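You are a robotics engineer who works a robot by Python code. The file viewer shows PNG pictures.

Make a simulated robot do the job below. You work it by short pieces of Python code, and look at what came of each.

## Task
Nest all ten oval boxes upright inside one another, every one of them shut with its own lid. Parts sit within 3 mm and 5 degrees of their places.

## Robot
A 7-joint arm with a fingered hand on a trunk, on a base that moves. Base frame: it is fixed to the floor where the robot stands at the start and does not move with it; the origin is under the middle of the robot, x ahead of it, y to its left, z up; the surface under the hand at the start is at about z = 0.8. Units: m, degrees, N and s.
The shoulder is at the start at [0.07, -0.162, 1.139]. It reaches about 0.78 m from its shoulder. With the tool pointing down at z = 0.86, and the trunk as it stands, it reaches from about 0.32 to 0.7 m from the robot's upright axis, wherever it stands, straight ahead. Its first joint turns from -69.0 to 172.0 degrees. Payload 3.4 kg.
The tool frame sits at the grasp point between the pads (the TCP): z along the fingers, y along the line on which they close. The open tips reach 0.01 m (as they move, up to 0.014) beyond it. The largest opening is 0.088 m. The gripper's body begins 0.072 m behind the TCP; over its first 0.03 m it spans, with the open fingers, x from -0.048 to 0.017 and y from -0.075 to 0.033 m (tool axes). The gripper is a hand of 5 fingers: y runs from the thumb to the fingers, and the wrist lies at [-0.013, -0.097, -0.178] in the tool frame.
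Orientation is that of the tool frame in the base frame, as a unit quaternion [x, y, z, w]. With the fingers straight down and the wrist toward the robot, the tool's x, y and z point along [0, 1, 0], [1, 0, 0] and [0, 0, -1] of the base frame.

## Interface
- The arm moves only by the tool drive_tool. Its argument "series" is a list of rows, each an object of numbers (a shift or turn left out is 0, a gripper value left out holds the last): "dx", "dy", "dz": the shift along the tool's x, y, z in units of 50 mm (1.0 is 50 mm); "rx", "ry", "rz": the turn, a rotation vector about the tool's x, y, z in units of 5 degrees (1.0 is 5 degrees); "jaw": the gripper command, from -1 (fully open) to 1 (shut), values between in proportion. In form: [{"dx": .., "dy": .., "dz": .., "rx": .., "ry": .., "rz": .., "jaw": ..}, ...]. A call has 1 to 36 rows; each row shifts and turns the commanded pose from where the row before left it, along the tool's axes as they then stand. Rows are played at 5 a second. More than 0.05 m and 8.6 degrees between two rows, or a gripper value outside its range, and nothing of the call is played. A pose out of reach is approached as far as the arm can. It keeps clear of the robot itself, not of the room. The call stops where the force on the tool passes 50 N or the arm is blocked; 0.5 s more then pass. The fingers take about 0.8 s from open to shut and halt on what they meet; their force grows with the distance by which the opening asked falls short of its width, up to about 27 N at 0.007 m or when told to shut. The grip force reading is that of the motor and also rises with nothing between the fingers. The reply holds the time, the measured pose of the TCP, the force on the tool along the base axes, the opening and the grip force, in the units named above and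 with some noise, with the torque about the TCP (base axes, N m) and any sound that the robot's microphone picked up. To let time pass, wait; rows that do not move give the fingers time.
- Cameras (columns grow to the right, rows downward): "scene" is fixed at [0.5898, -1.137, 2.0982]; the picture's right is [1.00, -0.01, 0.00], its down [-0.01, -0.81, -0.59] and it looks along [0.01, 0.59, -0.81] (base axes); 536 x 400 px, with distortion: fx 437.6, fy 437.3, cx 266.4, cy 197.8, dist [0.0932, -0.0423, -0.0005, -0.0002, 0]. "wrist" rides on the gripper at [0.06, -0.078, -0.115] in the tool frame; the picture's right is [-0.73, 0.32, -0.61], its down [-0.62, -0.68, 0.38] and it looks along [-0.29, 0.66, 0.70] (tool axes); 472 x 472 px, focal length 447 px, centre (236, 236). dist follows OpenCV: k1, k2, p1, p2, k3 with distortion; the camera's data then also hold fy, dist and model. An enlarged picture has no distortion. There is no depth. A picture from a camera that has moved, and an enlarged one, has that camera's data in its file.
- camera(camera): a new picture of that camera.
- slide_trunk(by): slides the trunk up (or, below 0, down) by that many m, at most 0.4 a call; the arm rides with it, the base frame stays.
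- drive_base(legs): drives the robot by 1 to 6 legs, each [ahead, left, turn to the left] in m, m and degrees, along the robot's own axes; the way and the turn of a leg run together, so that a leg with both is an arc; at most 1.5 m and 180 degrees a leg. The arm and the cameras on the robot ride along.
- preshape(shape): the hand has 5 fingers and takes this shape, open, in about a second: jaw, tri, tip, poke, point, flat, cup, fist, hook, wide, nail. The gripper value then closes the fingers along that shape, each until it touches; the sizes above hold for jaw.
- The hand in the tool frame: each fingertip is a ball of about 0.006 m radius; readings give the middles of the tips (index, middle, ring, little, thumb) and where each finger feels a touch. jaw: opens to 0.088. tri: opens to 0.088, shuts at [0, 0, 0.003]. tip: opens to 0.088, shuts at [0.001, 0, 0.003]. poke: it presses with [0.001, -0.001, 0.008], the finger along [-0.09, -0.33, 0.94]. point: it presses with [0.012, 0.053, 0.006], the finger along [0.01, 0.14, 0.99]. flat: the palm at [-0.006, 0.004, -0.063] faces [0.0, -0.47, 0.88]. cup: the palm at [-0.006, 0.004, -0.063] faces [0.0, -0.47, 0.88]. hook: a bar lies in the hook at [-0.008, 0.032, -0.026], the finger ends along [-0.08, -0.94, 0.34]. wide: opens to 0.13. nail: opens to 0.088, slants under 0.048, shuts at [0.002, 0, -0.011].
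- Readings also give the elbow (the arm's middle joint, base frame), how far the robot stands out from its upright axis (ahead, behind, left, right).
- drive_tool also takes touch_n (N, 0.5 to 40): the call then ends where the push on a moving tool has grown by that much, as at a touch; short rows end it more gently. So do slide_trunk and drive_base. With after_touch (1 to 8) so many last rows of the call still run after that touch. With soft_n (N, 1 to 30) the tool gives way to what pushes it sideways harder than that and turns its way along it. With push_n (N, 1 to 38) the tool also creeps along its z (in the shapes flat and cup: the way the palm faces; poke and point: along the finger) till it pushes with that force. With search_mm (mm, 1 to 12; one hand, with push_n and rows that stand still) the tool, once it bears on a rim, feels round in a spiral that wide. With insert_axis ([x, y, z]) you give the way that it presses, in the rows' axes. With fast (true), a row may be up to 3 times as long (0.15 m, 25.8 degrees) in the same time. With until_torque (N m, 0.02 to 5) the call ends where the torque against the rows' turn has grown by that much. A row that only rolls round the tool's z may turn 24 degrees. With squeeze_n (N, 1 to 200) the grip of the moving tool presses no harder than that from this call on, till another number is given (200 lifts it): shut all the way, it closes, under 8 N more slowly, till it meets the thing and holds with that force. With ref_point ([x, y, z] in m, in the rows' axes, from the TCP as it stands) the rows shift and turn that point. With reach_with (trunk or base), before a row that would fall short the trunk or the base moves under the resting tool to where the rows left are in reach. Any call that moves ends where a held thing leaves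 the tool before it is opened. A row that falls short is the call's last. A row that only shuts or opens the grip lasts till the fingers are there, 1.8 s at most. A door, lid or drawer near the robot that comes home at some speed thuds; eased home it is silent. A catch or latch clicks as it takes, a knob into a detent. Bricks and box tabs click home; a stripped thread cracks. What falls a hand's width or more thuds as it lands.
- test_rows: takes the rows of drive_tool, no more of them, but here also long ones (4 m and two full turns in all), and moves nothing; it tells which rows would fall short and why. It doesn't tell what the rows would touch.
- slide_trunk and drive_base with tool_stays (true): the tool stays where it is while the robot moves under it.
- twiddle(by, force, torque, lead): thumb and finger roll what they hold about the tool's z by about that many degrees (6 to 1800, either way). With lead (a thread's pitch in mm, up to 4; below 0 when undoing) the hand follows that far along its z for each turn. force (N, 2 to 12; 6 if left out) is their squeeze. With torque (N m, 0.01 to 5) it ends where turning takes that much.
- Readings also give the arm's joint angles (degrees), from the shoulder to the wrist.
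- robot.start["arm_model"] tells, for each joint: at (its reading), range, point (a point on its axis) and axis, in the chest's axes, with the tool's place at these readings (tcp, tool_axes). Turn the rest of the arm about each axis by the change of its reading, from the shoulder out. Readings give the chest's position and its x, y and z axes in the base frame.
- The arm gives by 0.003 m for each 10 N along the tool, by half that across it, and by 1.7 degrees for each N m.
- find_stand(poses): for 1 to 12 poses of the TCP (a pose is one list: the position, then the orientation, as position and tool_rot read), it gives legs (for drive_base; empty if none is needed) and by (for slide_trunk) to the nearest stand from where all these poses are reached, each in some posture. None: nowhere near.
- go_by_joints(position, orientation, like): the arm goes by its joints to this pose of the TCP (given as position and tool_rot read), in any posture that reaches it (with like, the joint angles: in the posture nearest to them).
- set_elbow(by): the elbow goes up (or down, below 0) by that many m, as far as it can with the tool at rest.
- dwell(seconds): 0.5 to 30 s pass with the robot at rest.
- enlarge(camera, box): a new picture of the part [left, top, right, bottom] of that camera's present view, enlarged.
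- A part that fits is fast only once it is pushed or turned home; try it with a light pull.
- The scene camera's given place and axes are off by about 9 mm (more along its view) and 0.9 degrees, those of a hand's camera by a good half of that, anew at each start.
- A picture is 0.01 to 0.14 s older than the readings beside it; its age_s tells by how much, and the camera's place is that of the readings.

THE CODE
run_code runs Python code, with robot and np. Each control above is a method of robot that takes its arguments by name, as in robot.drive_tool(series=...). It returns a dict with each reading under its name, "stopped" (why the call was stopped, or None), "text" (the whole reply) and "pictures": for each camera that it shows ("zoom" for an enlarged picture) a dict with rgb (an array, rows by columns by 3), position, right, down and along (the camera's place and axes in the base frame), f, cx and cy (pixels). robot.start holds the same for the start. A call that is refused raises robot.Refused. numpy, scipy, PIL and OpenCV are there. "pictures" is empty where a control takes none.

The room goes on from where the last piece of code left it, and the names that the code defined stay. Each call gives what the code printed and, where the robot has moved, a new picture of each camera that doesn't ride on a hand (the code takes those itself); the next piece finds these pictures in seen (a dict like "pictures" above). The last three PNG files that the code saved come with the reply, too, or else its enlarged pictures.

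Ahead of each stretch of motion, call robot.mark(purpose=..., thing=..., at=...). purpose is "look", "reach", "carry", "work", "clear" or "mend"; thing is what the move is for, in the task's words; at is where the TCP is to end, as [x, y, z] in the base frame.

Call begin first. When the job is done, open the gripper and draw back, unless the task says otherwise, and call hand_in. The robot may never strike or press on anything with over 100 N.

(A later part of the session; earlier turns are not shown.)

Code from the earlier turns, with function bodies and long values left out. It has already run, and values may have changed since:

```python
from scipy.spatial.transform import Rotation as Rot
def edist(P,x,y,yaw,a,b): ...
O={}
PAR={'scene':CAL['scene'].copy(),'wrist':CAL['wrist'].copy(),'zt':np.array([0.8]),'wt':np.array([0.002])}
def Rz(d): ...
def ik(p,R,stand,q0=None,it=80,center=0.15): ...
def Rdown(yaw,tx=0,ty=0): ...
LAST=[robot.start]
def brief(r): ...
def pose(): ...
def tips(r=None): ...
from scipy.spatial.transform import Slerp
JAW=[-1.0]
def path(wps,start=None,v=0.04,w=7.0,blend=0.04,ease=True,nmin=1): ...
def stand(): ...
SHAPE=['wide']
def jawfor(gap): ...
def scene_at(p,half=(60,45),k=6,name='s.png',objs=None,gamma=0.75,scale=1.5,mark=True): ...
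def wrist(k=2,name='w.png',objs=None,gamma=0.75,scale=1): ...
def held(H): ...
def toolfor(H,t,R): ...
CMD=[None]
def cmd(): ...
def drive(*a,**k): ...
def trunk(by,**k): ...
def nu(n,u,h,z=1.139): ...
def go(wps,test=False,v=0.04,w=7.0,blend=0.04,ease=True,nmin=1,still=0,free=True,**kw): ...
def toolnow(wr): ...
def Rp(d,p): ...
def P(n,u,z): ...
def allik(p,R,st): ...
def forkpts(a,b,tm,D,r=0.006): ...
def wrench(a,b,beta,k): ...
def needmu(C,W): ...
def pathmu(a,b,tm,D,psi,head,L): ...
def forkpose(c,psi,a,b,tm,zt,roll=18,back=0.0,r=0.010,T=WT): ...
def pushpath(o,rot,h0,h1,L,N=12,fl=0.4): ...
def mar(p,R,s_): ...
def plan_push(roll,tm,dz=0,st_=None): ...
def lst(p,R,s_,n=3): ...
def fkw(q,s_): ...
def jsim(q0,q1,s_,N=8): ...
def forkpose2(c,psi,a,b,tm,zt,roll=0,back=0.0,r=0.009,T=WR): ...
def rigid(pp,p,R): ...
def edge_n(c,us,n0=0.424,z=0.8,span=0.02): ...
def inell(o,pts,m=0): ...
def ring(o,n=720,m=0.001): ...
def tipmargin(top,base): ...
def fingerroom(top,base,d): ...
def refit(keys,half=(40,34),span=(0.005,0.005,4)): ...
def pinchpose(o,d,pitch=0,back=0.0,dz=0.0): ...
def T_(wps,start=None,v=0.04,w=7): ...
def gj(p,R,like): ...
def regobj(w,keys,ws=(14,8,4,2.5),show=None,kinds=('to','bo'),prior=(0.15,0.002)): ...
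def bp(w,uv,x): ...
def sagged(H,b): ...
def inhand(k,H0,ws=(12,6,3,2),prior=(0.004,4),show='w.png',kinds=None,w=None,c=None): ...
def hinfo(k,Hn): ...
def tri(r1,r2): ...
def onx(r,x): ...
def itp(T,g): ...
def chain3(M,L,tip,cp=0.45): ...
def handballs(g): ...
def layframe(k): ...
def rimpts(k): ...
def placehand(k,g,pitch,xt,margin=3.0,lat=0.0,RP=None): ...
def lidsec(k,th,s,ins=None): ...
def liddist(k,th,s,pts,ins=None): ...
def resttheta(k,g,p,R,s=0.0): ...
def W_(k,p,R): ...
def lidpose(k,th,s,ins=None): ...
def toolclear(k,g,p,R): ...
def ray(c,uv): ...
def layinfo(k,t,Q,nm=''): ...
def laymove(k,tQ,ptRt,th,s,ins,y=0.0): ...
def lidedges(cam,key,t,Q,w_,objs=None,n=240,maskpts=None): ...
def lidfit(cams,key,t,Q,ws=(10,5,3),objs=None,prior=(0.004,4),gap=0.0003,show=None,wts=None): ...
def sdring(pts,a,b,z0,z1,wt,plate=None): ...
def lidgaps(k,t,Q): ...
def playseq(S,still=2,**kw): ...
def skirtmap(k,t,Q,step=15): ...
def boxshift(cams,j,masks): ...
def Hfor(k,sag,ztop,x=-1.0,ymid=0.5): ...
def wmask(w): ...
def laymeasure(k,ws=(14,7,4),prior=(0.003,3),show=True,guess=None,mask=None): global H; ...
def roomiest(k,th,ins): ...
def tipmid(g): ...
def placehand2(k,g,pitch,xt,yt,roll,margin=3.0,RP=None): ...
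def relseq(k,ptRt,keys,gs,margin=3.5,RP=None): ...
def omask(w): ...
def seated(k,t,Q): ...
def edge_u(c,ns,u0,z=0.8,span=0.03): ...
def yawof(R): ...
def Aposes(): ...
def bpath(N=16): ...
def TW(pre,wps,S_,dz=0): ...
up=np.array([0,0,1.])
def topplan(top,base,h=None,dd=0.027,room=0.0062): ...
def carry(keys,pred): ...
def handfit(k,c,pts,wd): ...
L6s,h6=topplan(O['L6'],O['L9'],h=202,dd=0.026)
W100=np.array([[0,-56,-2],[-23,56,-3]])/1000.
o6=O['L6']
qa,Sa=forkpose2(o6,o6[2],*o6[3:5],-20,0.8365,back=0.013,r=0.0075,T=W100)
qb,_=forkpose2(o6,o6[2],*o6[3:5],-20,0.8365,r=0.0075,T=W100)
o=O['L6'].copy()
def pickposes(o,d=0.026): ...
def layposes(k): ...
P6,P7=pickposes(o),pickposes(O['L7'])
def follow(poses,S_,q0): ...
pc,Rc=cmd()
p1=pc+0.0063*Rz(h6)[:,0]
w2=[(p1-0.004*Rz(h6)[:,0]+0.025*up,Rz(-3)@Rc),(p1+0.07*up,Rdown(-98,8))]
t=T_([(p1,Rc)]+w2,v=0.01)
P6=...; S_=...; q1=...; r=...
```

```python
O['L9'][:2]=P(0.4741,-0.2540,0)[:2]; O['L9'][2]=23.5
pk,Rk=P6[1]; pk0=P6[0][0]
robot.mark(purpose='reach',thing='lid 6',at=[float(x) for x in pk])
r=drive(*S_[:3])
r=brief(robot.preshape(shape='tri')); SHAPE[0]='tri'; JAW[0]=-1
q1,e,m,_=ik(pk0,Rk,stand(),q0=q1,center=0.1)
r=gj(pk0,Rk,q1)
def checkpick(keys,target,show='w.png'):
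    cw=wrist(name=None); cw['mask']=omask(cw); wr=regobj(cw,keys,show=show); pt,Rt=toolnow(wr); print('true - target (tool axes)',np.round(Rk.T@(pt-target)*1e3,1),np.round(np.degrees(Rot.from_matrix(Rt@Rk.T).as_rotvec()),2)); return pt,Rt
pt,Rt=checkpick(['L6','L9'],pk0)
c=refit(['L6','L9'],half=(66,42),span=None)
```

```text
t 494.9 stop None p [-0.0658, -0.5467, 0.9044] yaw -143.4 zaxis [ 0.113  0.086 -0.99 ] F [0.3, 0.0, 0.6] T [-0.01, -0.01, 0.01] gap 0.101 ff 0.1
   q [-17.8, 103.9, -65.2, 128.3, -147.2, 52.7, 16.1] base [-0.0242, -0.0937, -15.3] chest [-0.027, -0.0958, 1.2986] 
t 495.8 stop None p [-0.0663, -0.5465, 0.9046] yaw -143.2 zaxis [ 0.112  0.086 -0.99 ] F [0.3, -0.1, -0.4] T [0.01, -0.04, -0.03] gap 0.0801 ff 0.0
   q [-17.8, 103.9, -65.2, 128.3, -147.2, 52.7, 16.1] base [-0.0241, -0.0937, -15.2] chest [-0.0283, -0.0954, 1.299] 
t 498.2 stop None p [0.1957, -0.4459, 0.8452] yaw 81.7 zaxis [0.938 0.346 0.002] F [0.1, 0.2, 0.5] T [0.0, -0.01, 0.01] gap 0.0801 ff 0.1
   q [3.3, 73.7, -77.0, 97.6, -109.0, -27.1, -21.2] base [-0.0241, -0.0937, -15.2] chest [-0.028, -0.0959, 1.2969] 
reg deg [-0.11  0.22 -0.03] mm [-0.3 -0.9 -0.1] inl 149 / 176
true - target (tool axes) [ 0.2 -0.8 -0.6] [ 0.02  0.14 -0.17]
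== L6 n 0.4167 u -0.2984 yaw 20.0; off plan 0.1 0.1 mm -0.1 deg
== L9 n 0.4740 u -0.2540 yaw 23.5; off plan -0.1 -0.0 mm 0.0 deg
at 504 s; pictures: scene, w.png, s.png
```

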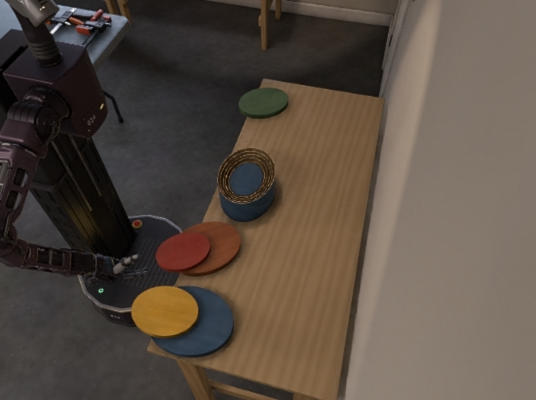

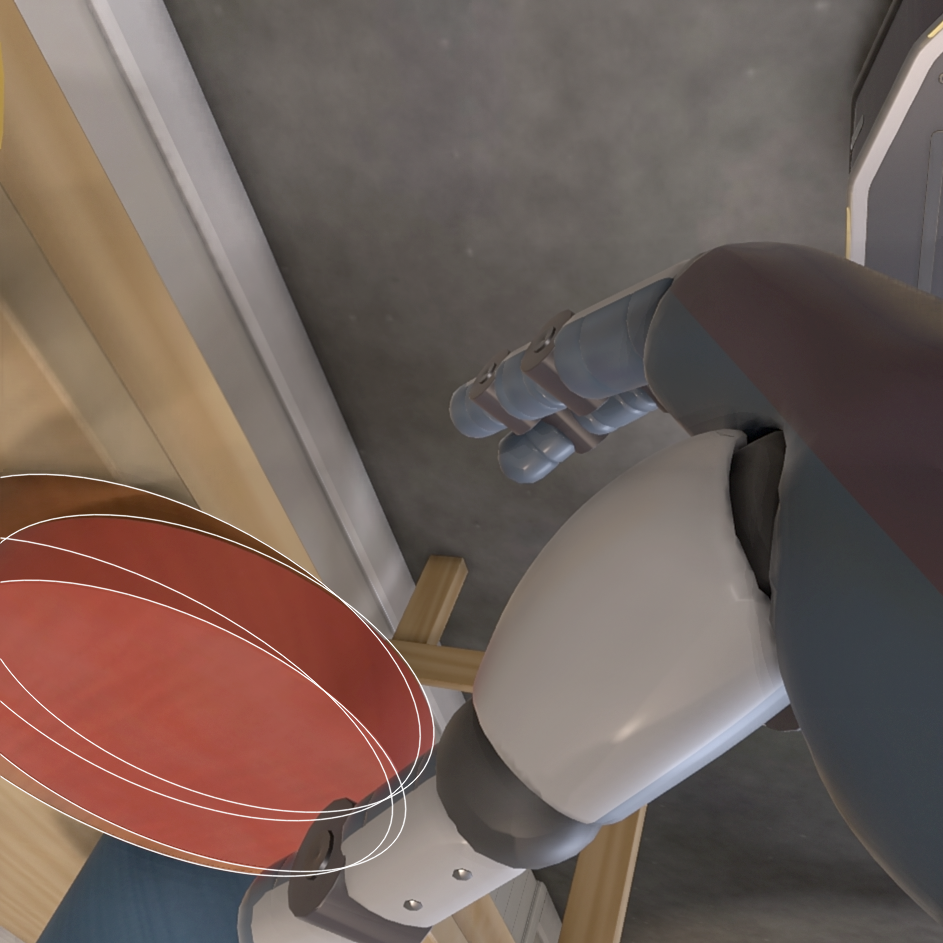

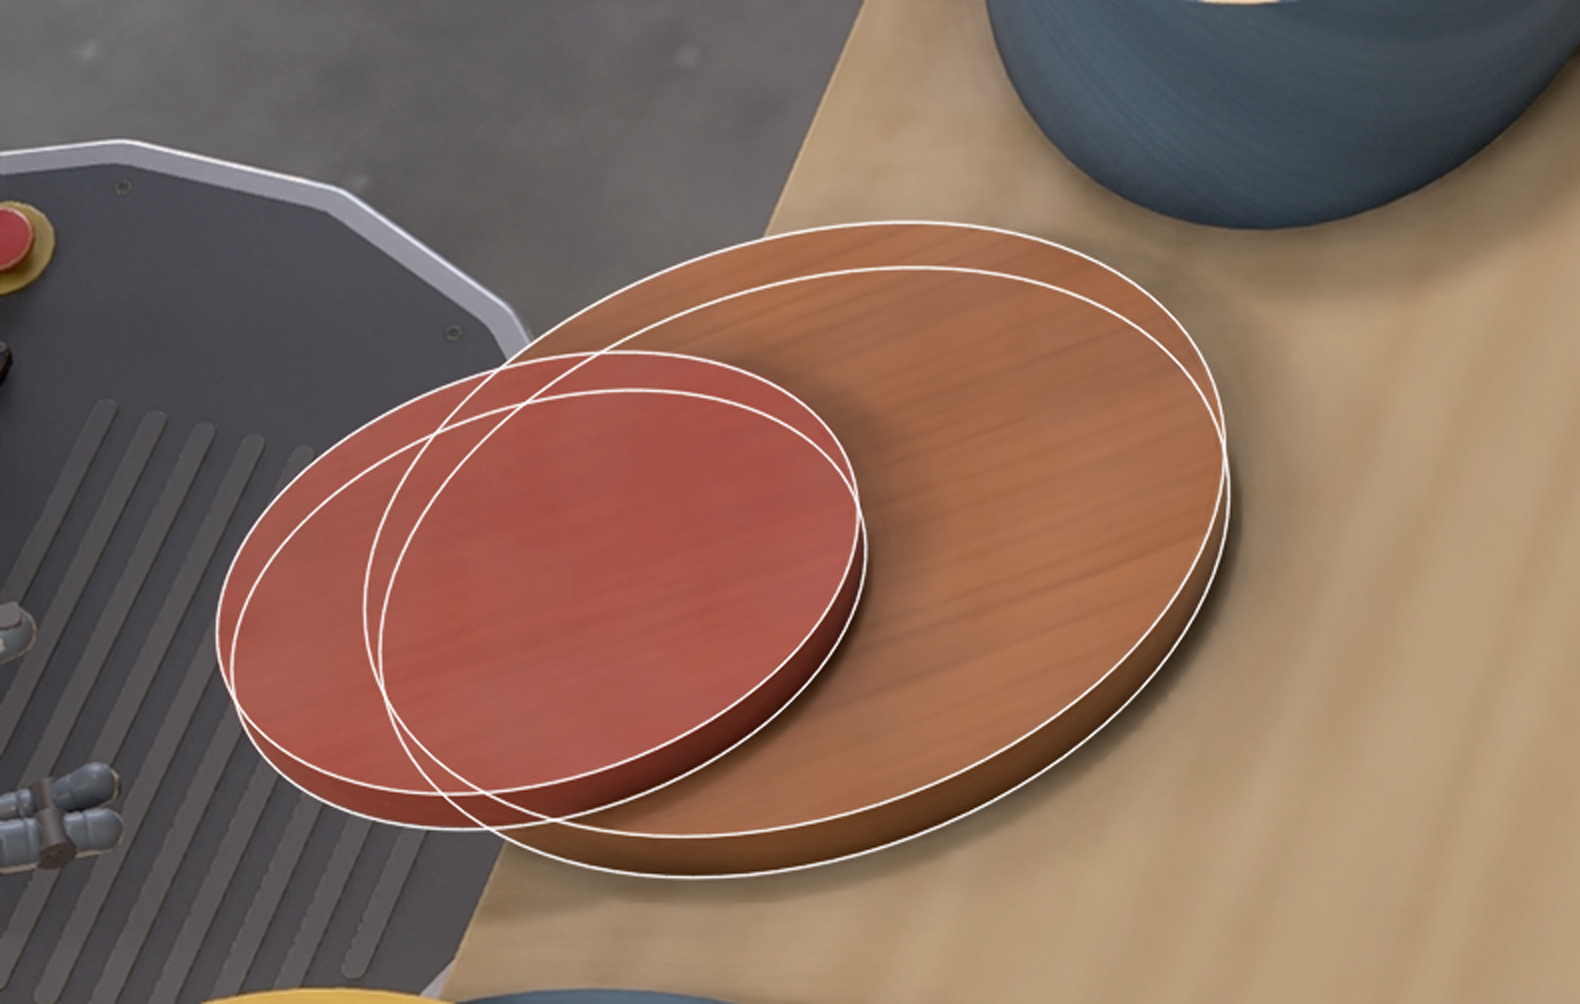

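```python
import inspect
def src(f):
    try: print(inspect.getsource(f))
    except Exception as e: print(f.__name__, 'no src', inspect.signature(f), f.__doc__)
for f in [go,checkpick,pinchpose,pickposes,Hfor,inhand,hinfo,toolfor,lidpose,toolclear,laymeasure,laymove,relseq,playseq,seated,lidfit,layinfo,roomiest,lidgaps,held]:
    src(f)
print(pk,pk0,pt,Rk)
print(brief(robot.dwell(seconds=0.5)) if False else '')
```

```text
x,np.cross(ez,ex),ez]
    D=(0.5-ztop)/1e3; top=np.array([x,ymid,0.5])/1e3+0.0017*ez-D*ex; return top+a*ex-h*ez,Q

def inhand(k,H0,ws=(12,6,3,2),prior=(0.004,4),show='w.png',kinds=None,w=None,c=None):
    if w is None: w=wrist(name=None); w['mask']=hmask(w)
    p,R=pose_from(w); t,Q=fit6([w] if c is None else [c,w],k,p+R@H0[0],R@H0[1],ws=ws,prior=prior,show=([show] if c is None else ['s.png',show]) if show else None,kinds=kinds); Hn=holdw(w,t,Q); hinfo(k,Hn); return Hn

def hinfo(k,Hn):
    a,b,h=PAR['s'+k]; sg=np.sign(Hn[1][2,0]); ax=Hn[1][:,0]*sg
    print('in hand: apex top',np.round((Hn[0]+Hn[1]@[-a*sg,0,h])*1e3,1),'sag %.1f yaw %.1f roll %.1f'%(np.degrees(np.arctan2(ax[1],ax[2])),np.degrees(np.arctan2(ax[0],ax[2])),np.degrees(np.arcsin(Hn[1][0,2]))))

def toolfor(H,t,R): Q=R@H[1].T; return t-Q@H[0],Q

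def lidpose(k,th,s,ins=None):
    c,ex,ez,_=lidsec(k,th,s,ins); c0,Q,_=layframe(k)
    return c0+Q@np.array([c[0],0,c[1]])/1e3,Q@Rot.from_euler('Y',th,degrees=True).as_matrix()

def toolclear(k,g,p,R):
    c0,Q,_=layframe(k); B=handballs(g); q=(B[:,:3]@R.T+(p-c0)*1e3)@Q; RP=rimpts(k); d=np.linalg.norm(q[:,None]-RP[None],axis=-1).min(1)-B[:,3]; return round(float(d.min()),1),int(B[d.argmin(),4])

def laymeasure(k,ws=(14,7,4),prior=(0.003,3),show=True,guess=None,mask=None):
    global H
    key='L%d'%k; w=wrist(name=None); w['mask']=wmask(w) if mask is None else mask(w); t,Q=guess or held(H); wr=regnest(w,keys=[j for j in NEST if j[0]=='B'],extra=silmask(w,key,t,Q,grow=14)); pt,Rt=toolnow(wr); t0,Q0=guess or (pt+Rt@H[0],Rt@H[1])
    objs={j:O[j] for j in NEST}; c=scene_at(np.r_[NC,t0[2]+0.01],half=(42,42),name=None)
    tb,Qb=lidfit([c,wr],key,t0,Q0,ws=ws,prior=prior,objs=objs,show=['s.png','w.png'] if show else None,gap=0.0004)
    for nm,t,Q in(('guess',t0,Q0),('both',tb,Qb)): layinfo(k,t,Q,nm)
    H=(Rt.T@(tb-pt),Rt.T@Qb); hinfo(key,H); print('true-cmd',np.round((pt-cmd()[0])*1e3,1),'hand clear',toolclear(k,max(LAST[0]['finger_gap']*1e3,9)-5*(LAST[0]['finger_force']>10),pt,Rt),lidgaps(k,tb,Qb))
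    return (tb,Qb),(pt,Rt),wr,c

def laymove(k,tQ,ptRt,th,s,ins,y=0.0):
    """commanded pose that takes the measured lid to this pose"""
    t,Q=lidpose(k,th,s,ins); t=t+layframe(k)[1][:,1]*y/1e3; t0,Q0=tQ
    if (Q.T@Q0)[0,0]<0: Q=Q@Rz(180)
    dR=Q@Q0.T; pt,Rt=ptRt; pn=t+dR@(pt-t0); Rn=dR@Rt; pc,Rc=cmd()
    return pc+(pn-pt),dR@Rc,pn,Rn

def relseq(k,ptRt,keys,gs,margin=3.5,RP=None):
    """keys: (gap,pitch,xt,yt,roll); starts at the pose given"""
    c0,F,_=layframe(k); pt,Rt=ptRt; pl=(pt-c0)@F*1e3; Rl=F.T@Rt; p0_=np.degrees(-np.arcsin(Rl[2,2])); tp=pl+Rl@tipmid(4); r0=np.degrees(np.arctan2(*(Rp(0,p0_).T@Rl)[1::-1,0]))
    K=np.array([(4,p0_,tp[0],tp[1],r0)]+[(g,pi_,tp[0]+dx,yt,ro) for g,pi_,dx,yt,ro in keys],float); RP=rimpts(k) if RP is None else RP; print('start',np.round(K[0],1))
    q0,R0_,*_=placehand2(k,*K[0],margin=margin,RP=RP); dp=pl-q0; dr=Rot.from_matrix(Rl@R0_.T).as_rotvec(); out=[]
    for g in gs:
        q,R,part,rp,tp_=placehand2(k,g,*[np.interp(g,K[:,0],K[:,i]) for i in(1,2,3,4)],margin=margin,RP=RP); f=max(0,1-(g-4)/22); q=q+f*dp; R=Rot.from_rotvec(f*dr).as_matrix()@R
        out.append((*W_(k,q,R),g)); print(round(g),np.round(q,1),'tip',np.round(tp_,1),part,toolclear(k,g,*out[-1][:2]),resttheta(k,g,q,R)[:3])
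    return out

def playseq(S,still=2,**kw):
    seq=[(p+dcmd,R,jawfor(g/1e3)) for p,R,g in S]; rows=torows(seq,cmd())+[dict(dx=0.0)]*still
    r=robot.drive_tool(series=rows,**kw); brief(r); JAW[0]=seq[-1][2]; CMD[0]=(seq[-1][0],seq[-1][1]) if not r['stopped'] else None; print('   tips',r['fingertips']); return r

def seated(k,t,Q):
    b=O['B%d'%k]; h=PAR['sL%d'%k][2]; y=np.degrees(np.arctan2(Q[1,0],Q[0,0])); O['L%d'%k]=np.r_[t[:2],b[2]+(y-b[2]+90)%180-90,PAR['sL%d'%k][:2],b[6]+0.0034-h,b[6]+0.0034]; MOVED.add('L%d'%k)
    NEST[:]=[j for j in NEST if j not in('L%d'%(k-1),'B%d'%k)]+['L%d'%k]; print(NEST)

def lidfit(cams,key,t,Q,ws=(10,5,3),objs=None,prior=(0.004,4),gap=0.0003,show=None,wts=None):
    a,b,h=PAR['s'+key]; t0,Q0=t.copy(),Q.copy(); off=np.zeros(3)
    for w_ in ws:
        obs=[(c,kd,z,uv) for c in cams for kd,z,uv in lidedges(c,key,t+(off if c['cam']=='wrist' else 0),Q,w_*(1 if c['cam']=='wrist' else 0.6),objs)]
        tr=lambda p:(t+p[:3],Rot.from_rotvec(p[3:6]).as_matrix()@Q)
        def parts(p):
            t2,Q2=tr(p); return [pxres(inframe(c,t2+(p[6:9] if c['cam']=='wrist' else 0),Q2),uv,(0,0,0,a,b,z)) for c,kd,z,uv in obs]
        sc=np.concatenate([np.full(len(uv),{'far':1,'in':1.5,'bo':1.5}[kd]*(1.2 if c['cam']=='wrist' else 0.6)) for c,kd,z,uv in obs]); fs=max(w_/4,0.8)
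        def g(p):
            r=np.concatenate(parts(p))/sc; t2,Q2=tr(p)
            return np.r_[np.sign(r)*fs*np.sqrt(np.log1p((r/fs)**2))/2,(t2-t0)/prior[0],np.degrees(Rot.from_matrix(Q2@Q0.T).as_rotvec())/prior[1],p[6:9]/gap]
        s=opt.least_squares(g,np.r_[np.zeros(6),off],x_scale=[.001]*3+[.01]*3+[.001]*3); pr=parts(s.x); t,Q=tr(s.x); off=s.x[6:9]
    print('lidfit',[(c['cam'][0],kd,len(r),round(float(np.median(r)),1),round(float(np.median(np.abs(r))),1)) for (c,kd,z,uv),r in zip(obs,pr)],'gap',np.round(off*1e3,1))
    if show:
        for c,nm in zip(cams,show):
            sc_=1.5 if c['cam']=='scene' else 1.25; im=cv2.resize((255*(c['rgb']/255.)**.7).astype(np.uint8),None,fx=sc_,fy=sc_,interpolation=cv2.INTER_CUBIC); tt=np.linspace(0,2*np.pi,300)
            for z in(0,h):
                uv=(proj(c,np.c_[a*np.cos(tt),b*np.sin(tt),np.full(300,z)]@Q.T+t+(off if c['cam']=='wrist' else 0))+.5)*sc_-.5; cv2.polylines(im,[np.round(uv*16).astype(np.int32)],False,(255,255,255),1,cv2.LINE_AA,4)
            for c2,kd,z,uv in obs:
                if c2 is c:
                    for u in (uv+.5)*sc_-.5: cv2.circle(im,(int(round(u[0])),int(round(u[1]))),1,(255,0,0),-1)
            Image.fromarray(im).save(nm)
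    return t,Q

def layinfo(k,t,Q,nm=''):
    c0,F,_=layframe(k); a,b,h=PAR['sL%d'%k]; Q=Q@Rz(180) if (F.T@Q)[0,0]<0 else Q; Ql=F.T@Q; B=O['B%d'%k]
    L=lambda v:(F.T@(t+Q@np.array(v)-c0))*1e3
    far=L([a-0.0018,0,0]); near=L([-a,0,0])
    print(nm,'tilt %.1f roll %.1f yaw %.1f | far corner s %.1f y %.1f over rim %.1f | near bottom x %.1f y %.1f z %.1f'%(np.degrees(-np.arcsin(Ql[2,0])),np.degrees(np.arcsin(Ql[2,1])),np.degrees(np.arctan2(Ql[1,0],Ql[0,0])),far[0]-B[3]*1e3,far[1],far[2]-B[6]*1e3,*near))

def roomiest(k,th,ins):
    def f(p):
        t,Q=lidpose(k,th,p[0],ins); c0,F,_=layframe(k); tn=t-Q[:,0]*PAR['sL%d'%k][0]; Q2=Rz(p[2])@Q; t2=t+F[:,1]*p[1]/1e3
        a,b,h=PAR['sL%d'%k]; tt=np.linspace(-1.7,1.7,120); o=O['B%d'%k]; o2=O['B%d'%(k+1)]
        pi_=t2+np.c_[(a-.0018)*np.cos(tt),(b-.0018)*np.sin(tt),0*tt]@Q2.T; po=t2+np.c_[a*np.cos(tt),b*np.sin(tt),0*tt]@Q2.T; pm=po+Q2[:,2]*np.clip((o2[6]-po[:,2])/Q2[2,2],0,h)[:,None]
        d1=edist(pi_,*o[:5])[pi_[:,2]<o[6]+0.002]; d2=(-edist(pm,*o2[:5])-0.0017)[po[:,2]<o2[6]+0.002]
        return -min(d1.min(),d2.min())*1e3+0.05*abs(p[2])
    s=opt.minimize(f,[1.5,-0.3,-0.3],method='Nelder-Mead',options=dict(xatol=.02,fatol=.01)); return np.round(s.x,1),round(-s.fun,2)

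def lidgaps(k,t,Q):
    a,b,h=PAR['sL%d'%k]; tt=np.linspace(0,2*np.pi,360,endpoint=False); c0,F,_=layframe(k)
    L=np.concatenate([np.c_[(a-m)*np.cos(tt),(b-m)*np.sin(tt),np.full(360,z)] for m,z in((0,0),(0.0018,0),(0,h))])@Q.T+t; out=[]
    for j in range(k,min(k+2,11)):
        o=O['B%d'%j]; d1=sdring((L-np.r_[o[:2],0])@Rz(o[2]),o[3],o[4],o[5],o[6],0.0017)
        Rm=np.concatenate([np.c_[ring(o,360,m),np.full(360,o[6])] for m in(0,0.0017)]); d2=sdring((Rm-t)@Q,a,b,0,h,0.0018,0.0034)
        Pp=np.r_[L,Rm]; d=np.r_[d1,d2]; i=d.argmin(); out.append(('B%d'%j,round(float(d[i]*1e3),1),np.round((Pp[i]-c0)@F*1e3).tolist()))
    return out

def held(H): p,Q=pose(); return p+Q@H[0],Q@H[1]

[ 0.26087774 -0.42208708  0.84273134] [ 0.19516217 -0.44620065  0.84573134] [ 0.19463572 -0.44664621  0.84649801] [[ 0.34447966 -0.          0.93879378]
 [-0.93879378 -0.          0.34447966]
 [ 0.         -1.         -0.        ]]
at 504 s; pictures: none, as the robot has not moved
```

```python
robot.mark(purpose='reach',thing='lid 6',at=[float(x) for x in pk])
CMD[0]=(pk0,Rk); r=go([(pk-0.7*(pt-pk0),Rk,jawfor(0.052))],v=0.014,still=2)
pt,Rt=checkpick(['L6','L9'],pk)
```

```text
t 505.9 stop None p [0.2615, -0.4222, 0.841] yaw 100.0 zaxis [0.939 0.343 0.   ] F [0.6, 0.4, -0.5] T [-0.01, 0.0, -0.01] gap 0.0509 ff 0.1
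   q [9.2, 66.7, -73.1, 97.1, -96.1, -16.6, -33.6] base [-0.0241, -0.0937, -15.2] chest [-0.0286, -0.0949, 1.2971] {'mean force': [0.19, 0.17, 0.39], "joints allow a turn about the tool's z of": [0.0, 0.0]}
   rows 10 err mm [ 0.3 -0.4 -1.2] deg [ 0.11  0.02 -0.11]
reg deg [ 0.02  0.05 -0.01] mm [ 0.6 -0.9  0.4] inl 168 / 178
true - target (tool axes) [0.6 0.4 0.7] [ 0.04  0.17 -0.16]
at 506 s; pictures: scene, w.png
```

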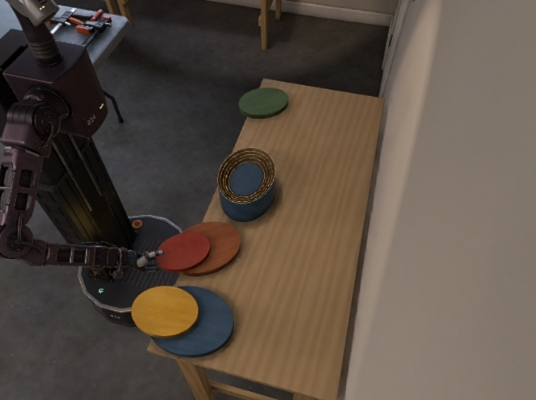

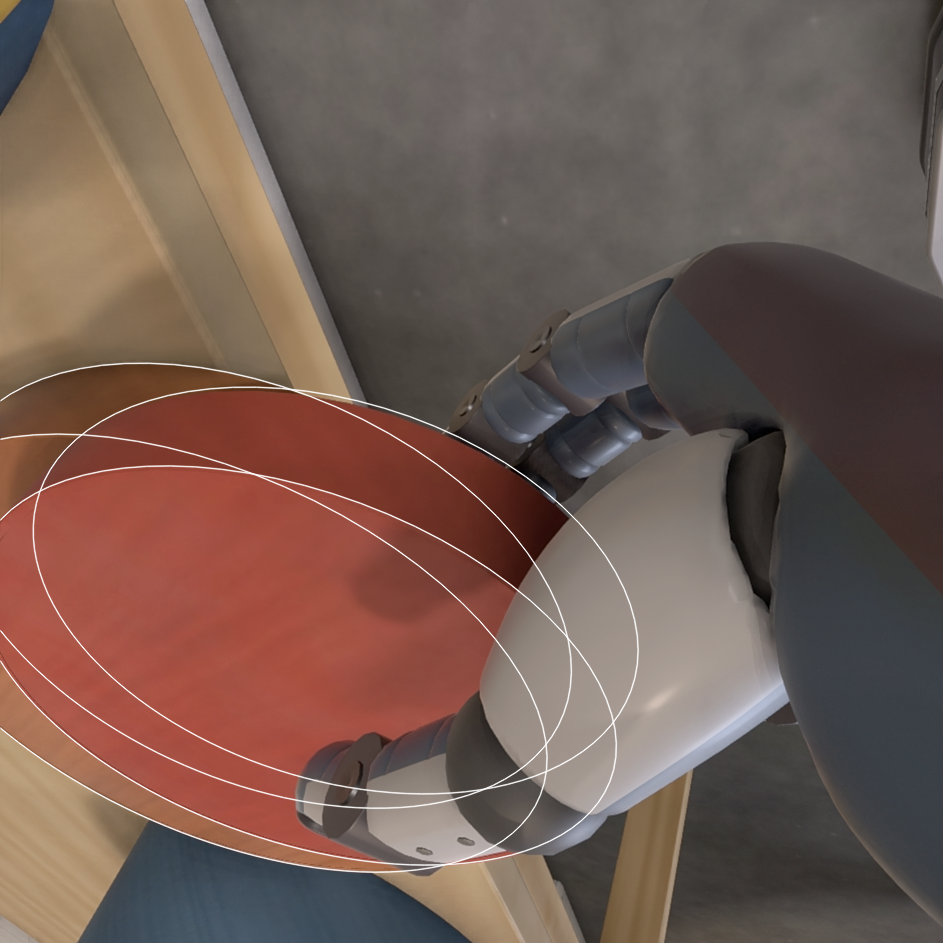

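```python
r=robot.drive_tool(series=[dict(jaw=jawfor(g)) for g in(.036,.022,.012)]+[dict(jaw=1),dict(jaw=1)]); JAW[0]=1; brief(r); print(r['fingertips'],r.get('touch'))
print(r['text'][:900])
```

```text
t 509.2 stop None p [0.2611, -0.4224, 0.8415] yaw 33.2 zaxis [0.939 0.344 0.007] F [0.5, 0.2, 1.4] T [0.13, -0.28, -0.02] gap 0.0093 ff 26.8
   q [9.4, 66.7, -73.6, 96.8, -97.7, -17.3, -31.9] base [-0.0241, -0.0937, -15.2] chest [-0.0288, -0.0948, 1.2971] {'mean force': [0.18, 0.29, 0.92], 'touch': [[0.0092, 0.018, -0.0218], [-0.0106, 0.0021, 0.0001], None, None, [0.0009, -0.0019, 0.0001]], "joints allow a turn about the tool's z of": [0.0, 0.0]}
[[0.0059, 0.0072, 0.0029], [-0.0098, 0.0054, 0.0019], [-0.0213, -0.0043, -0.0551], [-0.0309, -0.005, -0.0586], [-0.0004, -0.0051, 0.0001]] [[0.0092, 0.018, -0.0218], [-0.0106, 0.0021, 0.0001], None, None, [0.0009, -0.0019, 0.0001]]
time_s: 509.2
position: [0.2611, -0.4224, 0.8415]
tool_rot: [-0.577, 0.404, -0.406, 0.582]
wrist_force: [0.5, 0.2, 1.4]
mean force: [0.18, 0.29, 0.92]
torque: [0.13, -0.28, -0.02]
finger_gap: 0.0093
finger_force: 26.8
shape: tri
fingertips: [[0.0059, 0.0072, 0.0029], [-0.0098, 0.0054, 0.0019], [-0.0213, -0.0043, -0.0551], [-0.0309, -0.005, -0.0586], [-0.0004, -0.0051, 0.0001]]
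touch: [[0.0092, 0.018, -0.0218], [-0.0106, 0.0021, 0.0001], -, -, [0.0009, -0.0019, 0.0001]]
joint angles: [9.4, 66.7, -73.6, 96.8, -97.7, -17.3, -31.9]
elbow: [-0.0445, -0.5389, 1.1545]
joints allow a turn about the tool's z of: [0.0, 0.0]
trunk travel left (down, up): [-0.784, 0.156]
robot x, y, heading: [-0.0241, -0.0937, -15.2]
stands out: [0.381, 0.261, 0.261, 0.504]
chest position: [-0.0288, -0.0948, 1.2971]
chest axes: [[0.9644, -0.2645, 0.0003], [0.2645, 0.9644, 0.0022], [-0.0009, -0.002, 1.0]]
at 509 s; pictures: scene
```

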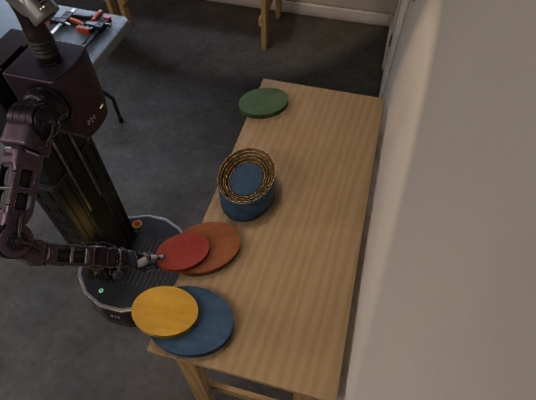

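```python
robot.mark(purpose='carry',thing='lid 6',at=[float(x) for x in layposes(6)[0][0]])
p0,R0=cmd(); r=go([(p0+0.055*up,R0)],v=0.009,still=2); print(r['fingertips'],r['touch'])
H=Hfor(6,8,-22.5); hinfo('L6',H)
w=wrist(name=None); w['mask']=wmask(w); t0,Q0=held(H); c=scene_at(t0,half=(42,42),name=None)
tb,Qb=lidfit([c,w],'L6',t0,Q0,ws=(20,10,5),prior=(0.005,5),gap=0.001,show=['s.png','w.png']); p,R=pose(); H=(R.T@(tb-p),R.T@Qb); hinfo('L6',H)
```

```text
t 512.3 stop None p [0.262, -0.4221, 0.8981] yaw 145.1 zaxis [ 0.938  0.346 -0.001] F [-0.3, 0.4, -0.8] T [-0.03, -0.02, 0.02] gap 0.0086 ff 26.8
   q [8.9, 75.2, -70.5, 110.1, -75.5, -15.2, -51.8] base [-0.0241, -0.0937, -15.2] chest [-0.0285, -0.095, 1.2971] {'mean force': [-0.17, -0.15, -0.25], 'touch': [[0.0078, 0.0041, 0.0025], [-0.0078, 0.0029, 0.0031], None, None, [0.0009, -0.0016, -0.0008]], "joints allow a turn about the tool's z of": [0.0, -140.0]}
   rows 11 err mm [ 0.6 -0.   1.7] deg [-0.03  0.05  0.14]
[[0.0068, 0.0071, 0.0027], [-0.0087, 0.0056, -0.0001], [-0.0213, -0.0043, -0.0551], [-0.0309, -0.005, -0.0586], [-0.0001, -0.0049, -0.0008]] [[0.0078, 0.0041, 0.0025], [-0.0078, 0.0029, 0.0031], None, None, [0.0009, -0.0016, -0.0008]]
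in hand: apex top [ -1.   -4.4 -22. ] sag 8.0 yaw 0.0 roll 0.0
lidfit [('s', 'far', 119, 0.0, 0.3), ('s', 'in', 97, 0.0, 0.2), ('s', 'bo', 92, -0.2, 0.2), ('w', 'far', 149, 0.1, 0.3), ('w', 'in', 42, 1.0, 1.0), ('w', 'bo', 31, -3.1, 3.1)] gap [-0.3  0.5  0. ]
in hand: apex top [ -0.9  -2.9 -25.6] sag 7.4 yaw 0.8 roll 4.4
at 512 s; pictures: scene, s.png, w.png
```

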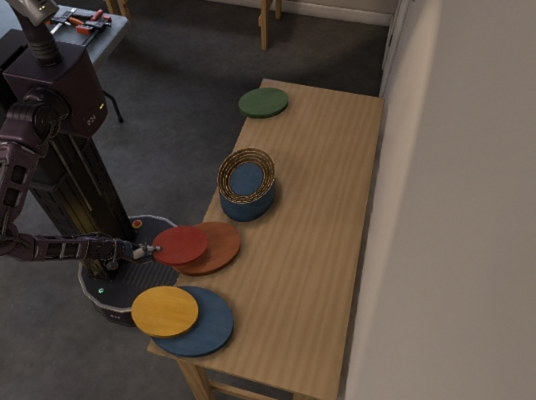

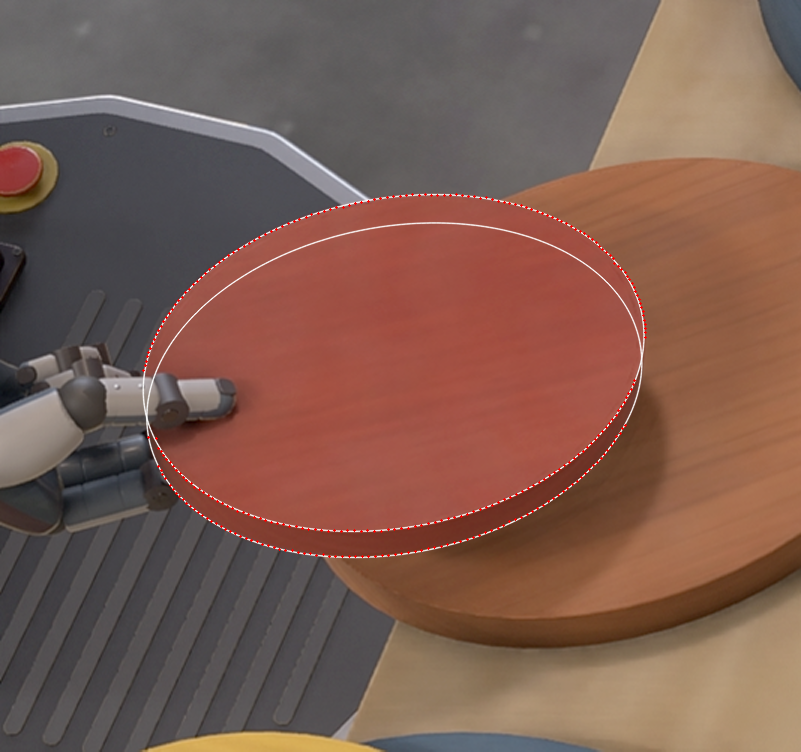

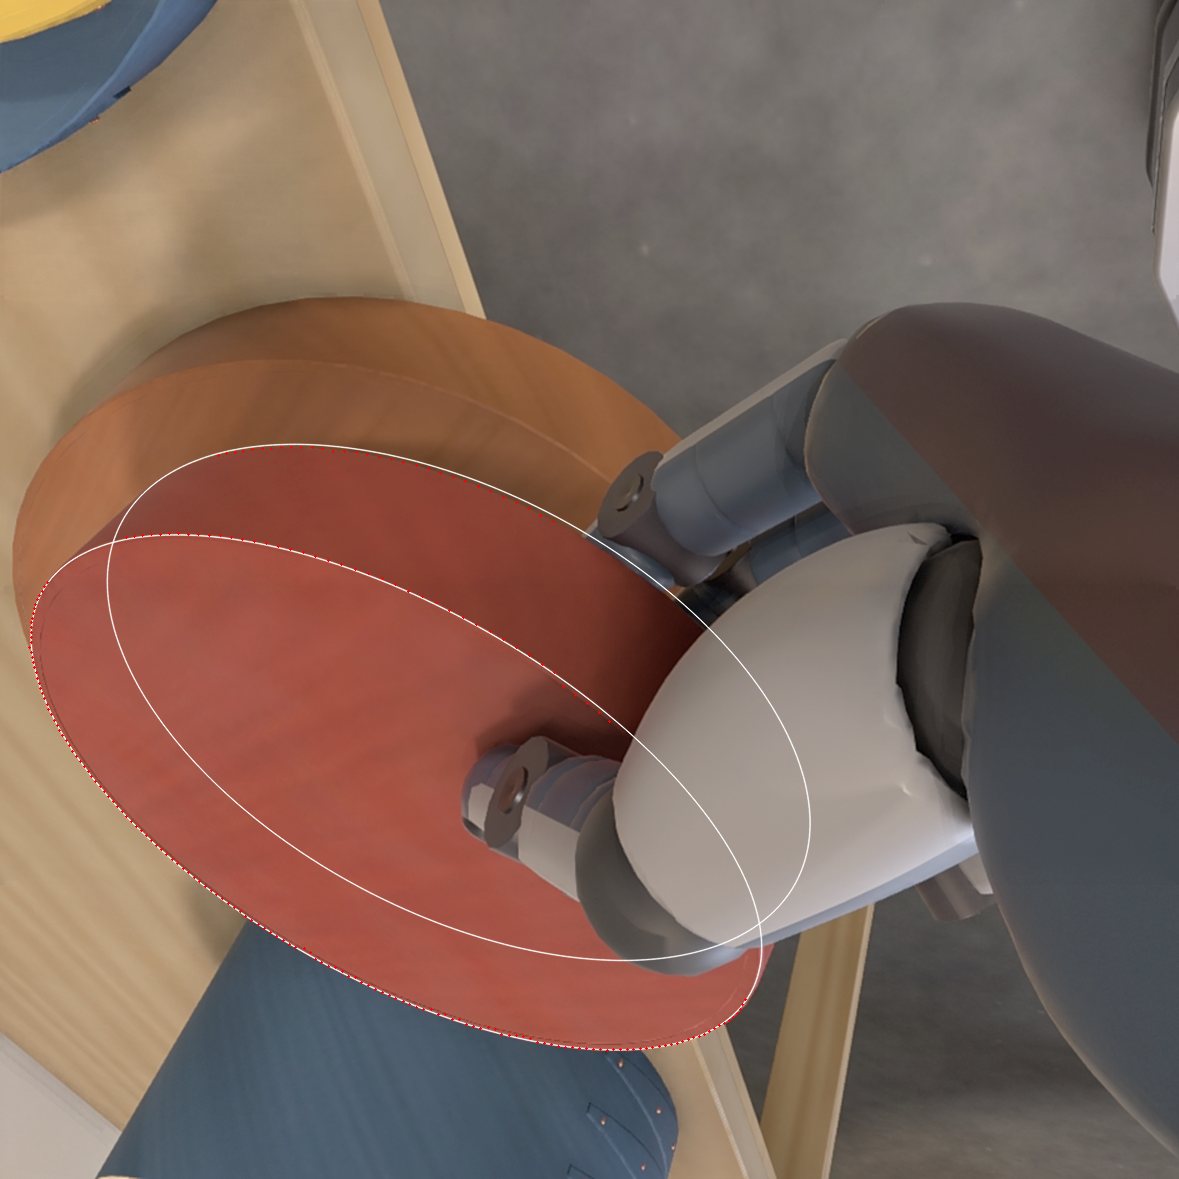

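```python
k=6
def layopt(k,ths,ins=5):
    for th in ths:
        t,Q=lidpose(k,th,1.5,ins); Hh=H if H[1][2,0]>0 else (H[0],H[1]@Rz(180)); p,R=toolfor(Hh,t,Q); print(th,toolclear(k,4,p,R),roomiest(k,th,ins),lidgaps(k,t,Q),'pitch %.1f'%np.degrees(-np.arcsin(R[2,2])))
layopt(6,(13,14,15,16,17,18))
print(O['B6'],O['B7'],layframe(6)[2])
```

```text
13 (-5.0, 2) (array([3.5, 0.8, 0.2]), np.float64(2.74)) [('B6', 1.5, [86.0, -0.0, 883.0]), ('B7', 2.6, [35.0, -62.0, 895.0])] pitch 5.6
14 (-1.4, 2) (array([ 3.2,  0.9, -0.2]), np.float64(2.77)) [('B6', 1.5, [86.0, -0.0, 883.0]), ('B7', 2.7, [40.0, -63.0, 895.0])] pitch 6.6
15 (2.2, 2) (array([3. , 0.8, 0. ]), np.float64(2.76)) [('B6', 1.5, [86.0, -0.0, 883.0]), ('B7', 2.8, [43.0, -59.0, 895.0])] pitch 7.6
16 (5.9, 2) (array([2.9, 0.5, 0.4]), np.float64(2.69)) [('B6', 1.5, [86.0, 0.0, 883.0]), ('B7', 2.8, [45.0, -58.0, 895.0])] pitch 8.6
17 (9.6, 2) (array([2.7, 0.4, 0.2]), np.float64(2.62)) [('B6', 1.5, [86.0, 0.0, 883.0]), ('B7', 2.8, [49.0, -59.0, 895.0])] pitch 9.6
18 (13.3, 2) (array([2.6, 0.5, 0.1]), np.float64(2.52)) [('B6', 1.5, [86.0, 0.0, 883.0]), ('B7', 2.9, [50.0, -56.0, 895.0])] pitch 10.6
[ 0.5275094  -0.12876824 73.65368939  0.08484351  0.06263204  0.81618626  0.88846781] [ 0.52658474 -0.12761971 73.01932504  0.09642744  0.07186334  0.81222249  0.8948533 ] 73.65368939120219
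at 512 s; pictures: none, as the robot has not moved
```

```python
def laytool(k,th,s,ins,y=0):
    t,Q=lidpose(k,th,s,ins); t=t+layframe(k)[1][:,1]*y/1e3; Hh=H if H[1][2,0]>0 else (H[0],H[1]@Rz(180)); return toolfor(Hh,t,Q)
def pathclear(k,wps,keys,v=0.03,w=5,blend=0.04):
    a,b,h=PAR['sL%d'%k]; tt=np.linspace(0,2*np.pi,90); L=np.c_[a*np.cos(tt),b*np.sin(tt),0*tt]; B=handballs(4); out=[]
    for p,R,_ in path(wps,start=cmd(),v=v,w=w,blend=blend):
        q=np.r_[(L@H[1].T+H[0])@R.T+p,B[:,:3]/1e3@R.T+p-np.outer(B[:,3]/1e3,up)]; m=1
        for j in keys:
            o=O[j]; dh=np.maximum(edist(q,*o[:5]),0); dz=np.maximum(q[:,2]-o[6],0); m=min(m,np.hypot(dh,dz).min())
        out.append(round(m*1e3))
    return out
pl,Rl=laytool(6,16,2.5,-4); ph=pl+0.06*up; p0,R0=cmd()
Rm=Slerp([0,1],Rot.from_matrix([R0,Rl]))(0.45).as_matrix(); pm=p0+0.4*(ph-p0); pm[2]=ph[2]+0.005
wps=[(pm,Rm),(ph,Rl),(pl,Rl)]; print(np.round(pm,3),np.round(ph,3),np.round(pl,3)); print(T_(wps)); print(pathclear(6,wps,['B10','L7']))
```

```text
[ 0.362 -0.325  1.019] [ 0.513 -0.178  1.014] [ 0.513 -0.178  0.954]
(12, 'every row is in reach')
[72, 98, 77, 55, 39, 37, 47, 53, 52, 50, 47, 45, 42, 38, 26, 6, 0, 0]
at 512 s; pictures: scene
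```

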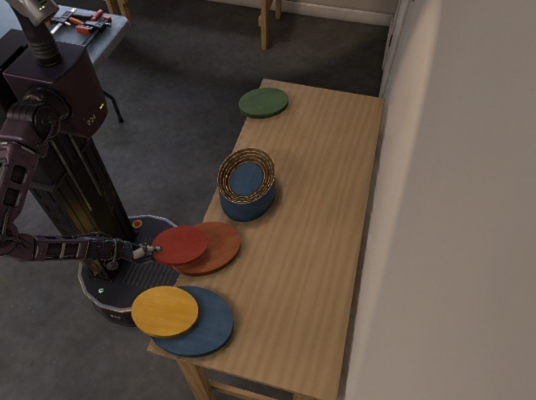

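```python
pl,Rl=laytool(6,16,2.5,-15); robot.mark(purpose='carry',thing='lid 6',at=[float(x) for x in laytool(6,16,2,5)[0]])
r=go([(pm,Rm),(ph,Rl),(pl,Rl)],v=0.026,w=4.5,still=2); print(r['fingertips'],r['touch'])
tQ,ptRt,wr,c=laymeasure(6,ws=(26,14,7,4),prior=(0.005,5))
```

```text
t 517.7 stop None p [0.5132, -0.1783, 0.9649] yaw -79.4 zaxis [ 0.253  0.956 -0.15 ] F [0.7, -0.4, -1.3] T [-0.03, -0.01, 0.02] gap 0.0085 ff 27.0
   q [86.3, 16.1, -133.4, 68.4, -4.8, 28.1, -103.2] base [-0.0241, -0.0937, -15.2] chest [-0.0255, -0.0953, 1.2959] {'mean force': [0.35, 0.19, -0.33], 'touch': [[0.0054, 0.0033, 0.002], [-0.0053, 0.003, 0.0035], None, None, [-0.0006, -0.0016, -0.0017]], "joints allow a turn about the tool's z of": [40.0, -70.0]}
   rows 22 err mm [-0.3 -0.1  0. ] deg [0.01 0.01 0.17]
[[0.006, 0.006, 0.0005], [-0.0064, 0.0074, -0.0004], [-0.0213, -0.0043, -0.0551], [-0.0309, -0.005, -0.0586], [-0.0006, -0.0041, 0.0004]] [[0.0054, 0.0033, 0.002], [-0.0053, 0.003, 0.0035], None, None, [-0.0006, -0.0016, -0.0017]]
reg deg [0.08 0.11 0.13] mm [-0.7 -0.1 -1.1] inl 529 / 552
lidfit [('s', 'far', 120, -0.1, 0.1), ('s', 'in', 82, 0.1, 0.1), ('s', 'bo', 64, -0.4, 0.4), ('w', 'far', 118, 0.1, 0.2), ('w', 'in', 43, 0.1, 0.2), ('w', 'bo', 34, -0.2, 0.4)] gap [-0.1  0.1  0.2]
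guess tilt 16.1 roll 0.1 yaw 0.3 | far corner s 3.0 y 1.1 over rim 13.8 | near bottom x -81.4 y 0.3 z 951.0
both tilt 14.9 roll -6.0 yaw -0.8 | far corner s 5.8 y -1.6 over rim 17.6 | near bottom x -79.6 y 0.7 z 951.3
in hand: apex top [ -3.3  -3.5 -24.2] sag 6.3 yaw 1.9 roll -1.6
true-cmd [-0.1  0.7 -1. ] hand clear (24.9, 2) [('B6', 17.3, [86.0, 20.0, 905.0]), ('B7', 10.5, [93.0, 16.0, 895.0])]
at 518 s; pictures: scene, s.png, w.png
```

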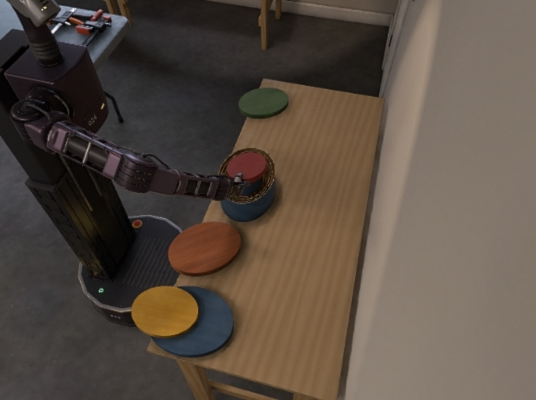

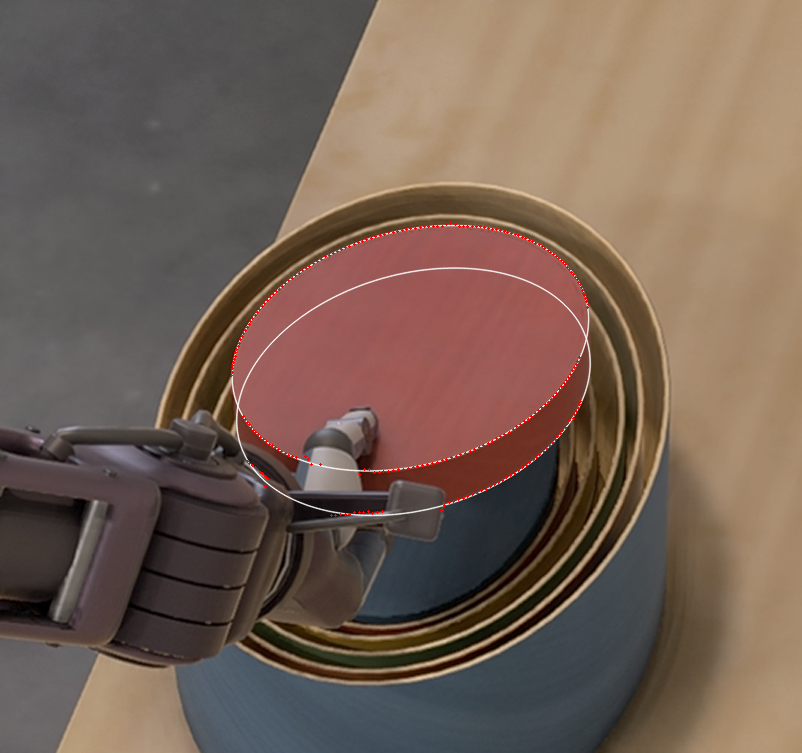

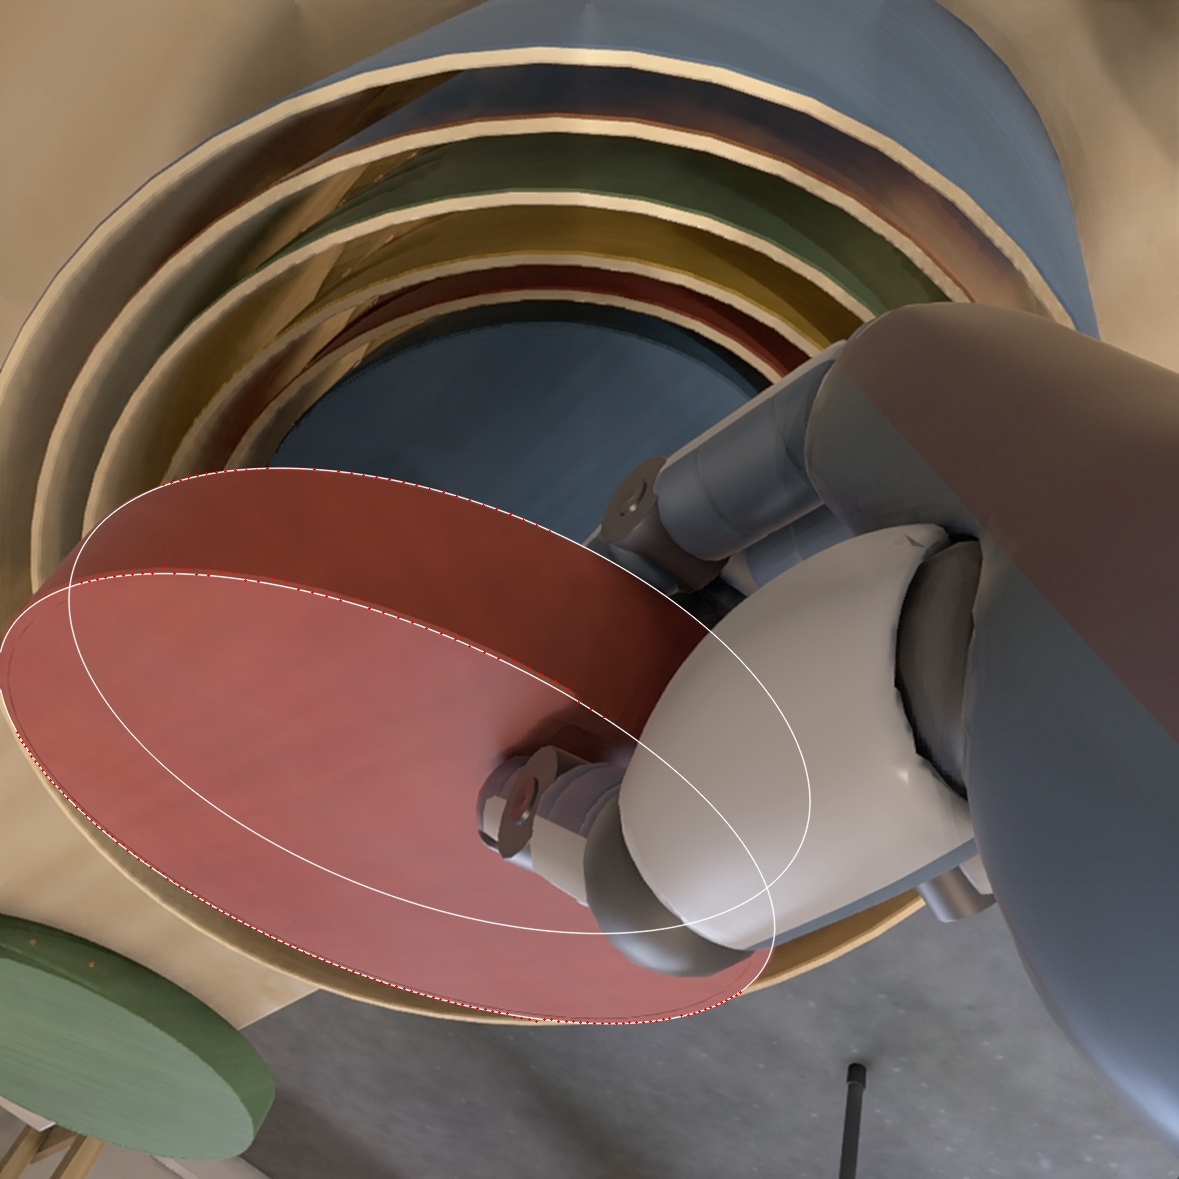

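```python
layopt(6,(15,16,17))
pc,Rc,pn,Rn=laymove(6,tQ,ptRt,16,2.6,-4,y=0.4); print(toolclear(6,4,pn,Rn))
r=go([(pc,Rc)],v=0.005,w=2,still=2); print(r['fingertips'],r['touch'])
tQ,ptRt,wr,c=laymeasure(6,ws=(14,7,4),prior=(0.003,3))
```

```text
15 (4.3, 2) (array([3. , 0.8, 0. ]), np.float64(2.76)) [('B6', 1.5, [86.0, -0.0, 883.0]), ('B7', 2.8, [43.0, -59.0, 895.0])] pitch 8.6
16 (8.0, 2) (array([2.9, 0.5, 0.4]), np.float64(2.69)) [('B6', 1.5, [86.0, 0.0, 883.0]), ('B7', 2.8, [45.0, -58.0, 895.0])] pitch 9.6
17 (11.7, 2) (array([2.7, 0.4, 0.2]), np.float64(2.62)) [('B6', 1.5, [86.0, 0.0, 883.0]), ('B7', 2.8, [49.0, -59.0, 895.0])] pitch 10.6
(16.9, 2)
t 519.5 stop None p [0.5148, -0.1826, 0.9544] yaw -115.8 zaxis [ 0.258  0.951 -0.169] F [-0.1, 0.4, -0.1] T [-0.02, 0.01, -0.01] gap 0.0091 ff 27.1
   q [83.2, 15.2, -130.4, 62.5, -11.4, 34.7, -94.4] base [-0.0241, -0.0937, -15.2] chest [-0.0251, -0.0946, 1.2984] {'mean force': [-0.07, 0.23, -0.57], 'touch': [[0.006, 0.0026, 0.0019], [-0.0066, 0.0046, 0.0016], None, None, [-0.0006, -0.0015, -0.0006]], "joints allow a turn about the tool's z of": [30.0, -70.0]}
   rows 8 err mm [ 0.1 -1.8  0.5] deg [-0.21 -0.15 -0.35]
[[0.0062, 0.0067, 0.0021], [-0.0064, 0.0074, -0.0004], [-0.0213, -0.0043, -0.0551], [-0.0309, -0.005, -0.0586], [-0.0013, -0.0038, 0.0003]] [[0.006, 0.0026, 0.0019], [-0.0066, 0.0046, 0.0016], None, None, [-0.0006, -0.0015, -0.0006]]
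reg deg [0.01 0.09 0.08] mm [-0.1 -0.  -0.8] inl 552 / 562
lidfit [('s', 'far', 120, -0.1, 0.2), ('s', 'in', 79, 0.1, 0.3), ('s', 'bo', 40, -0.4, 0.4), ('w', 'far', 119, 0.0, 0.2), ('w', 'in', 43, 0.1, 0.4), ('w', 'bo', 33, -0.3, 0.4)] gap [-0.1  0.1  0.2]
guess tilt 16.0 roll -0.2 yaw -0.4 | far corner s 1.8 y -0.1 over rim 4.0 | near bottom x -82.6 y 1.0 z 941.1
both tilt 16.0 roll -1.7 yaw 0.9 | far corner s 1.8 y 3.0 over rim 3.9 | near bottom x -82.6 y 0.4 z 940.9
in hand: apex top [ -3.4  -3.3 -24.2] sag 6.3 yaw 0.7 roll -3.6
true-cmd [-0.8  1.3 -1.2] hand clear (16.9, 2) [('B6', 4.4, [85.0, 4.0, 888.0]), ('B7', 4.3, [71.0, 48.0, 895.0])]
at 520 s; pictures: scene, s.png, w.png
```

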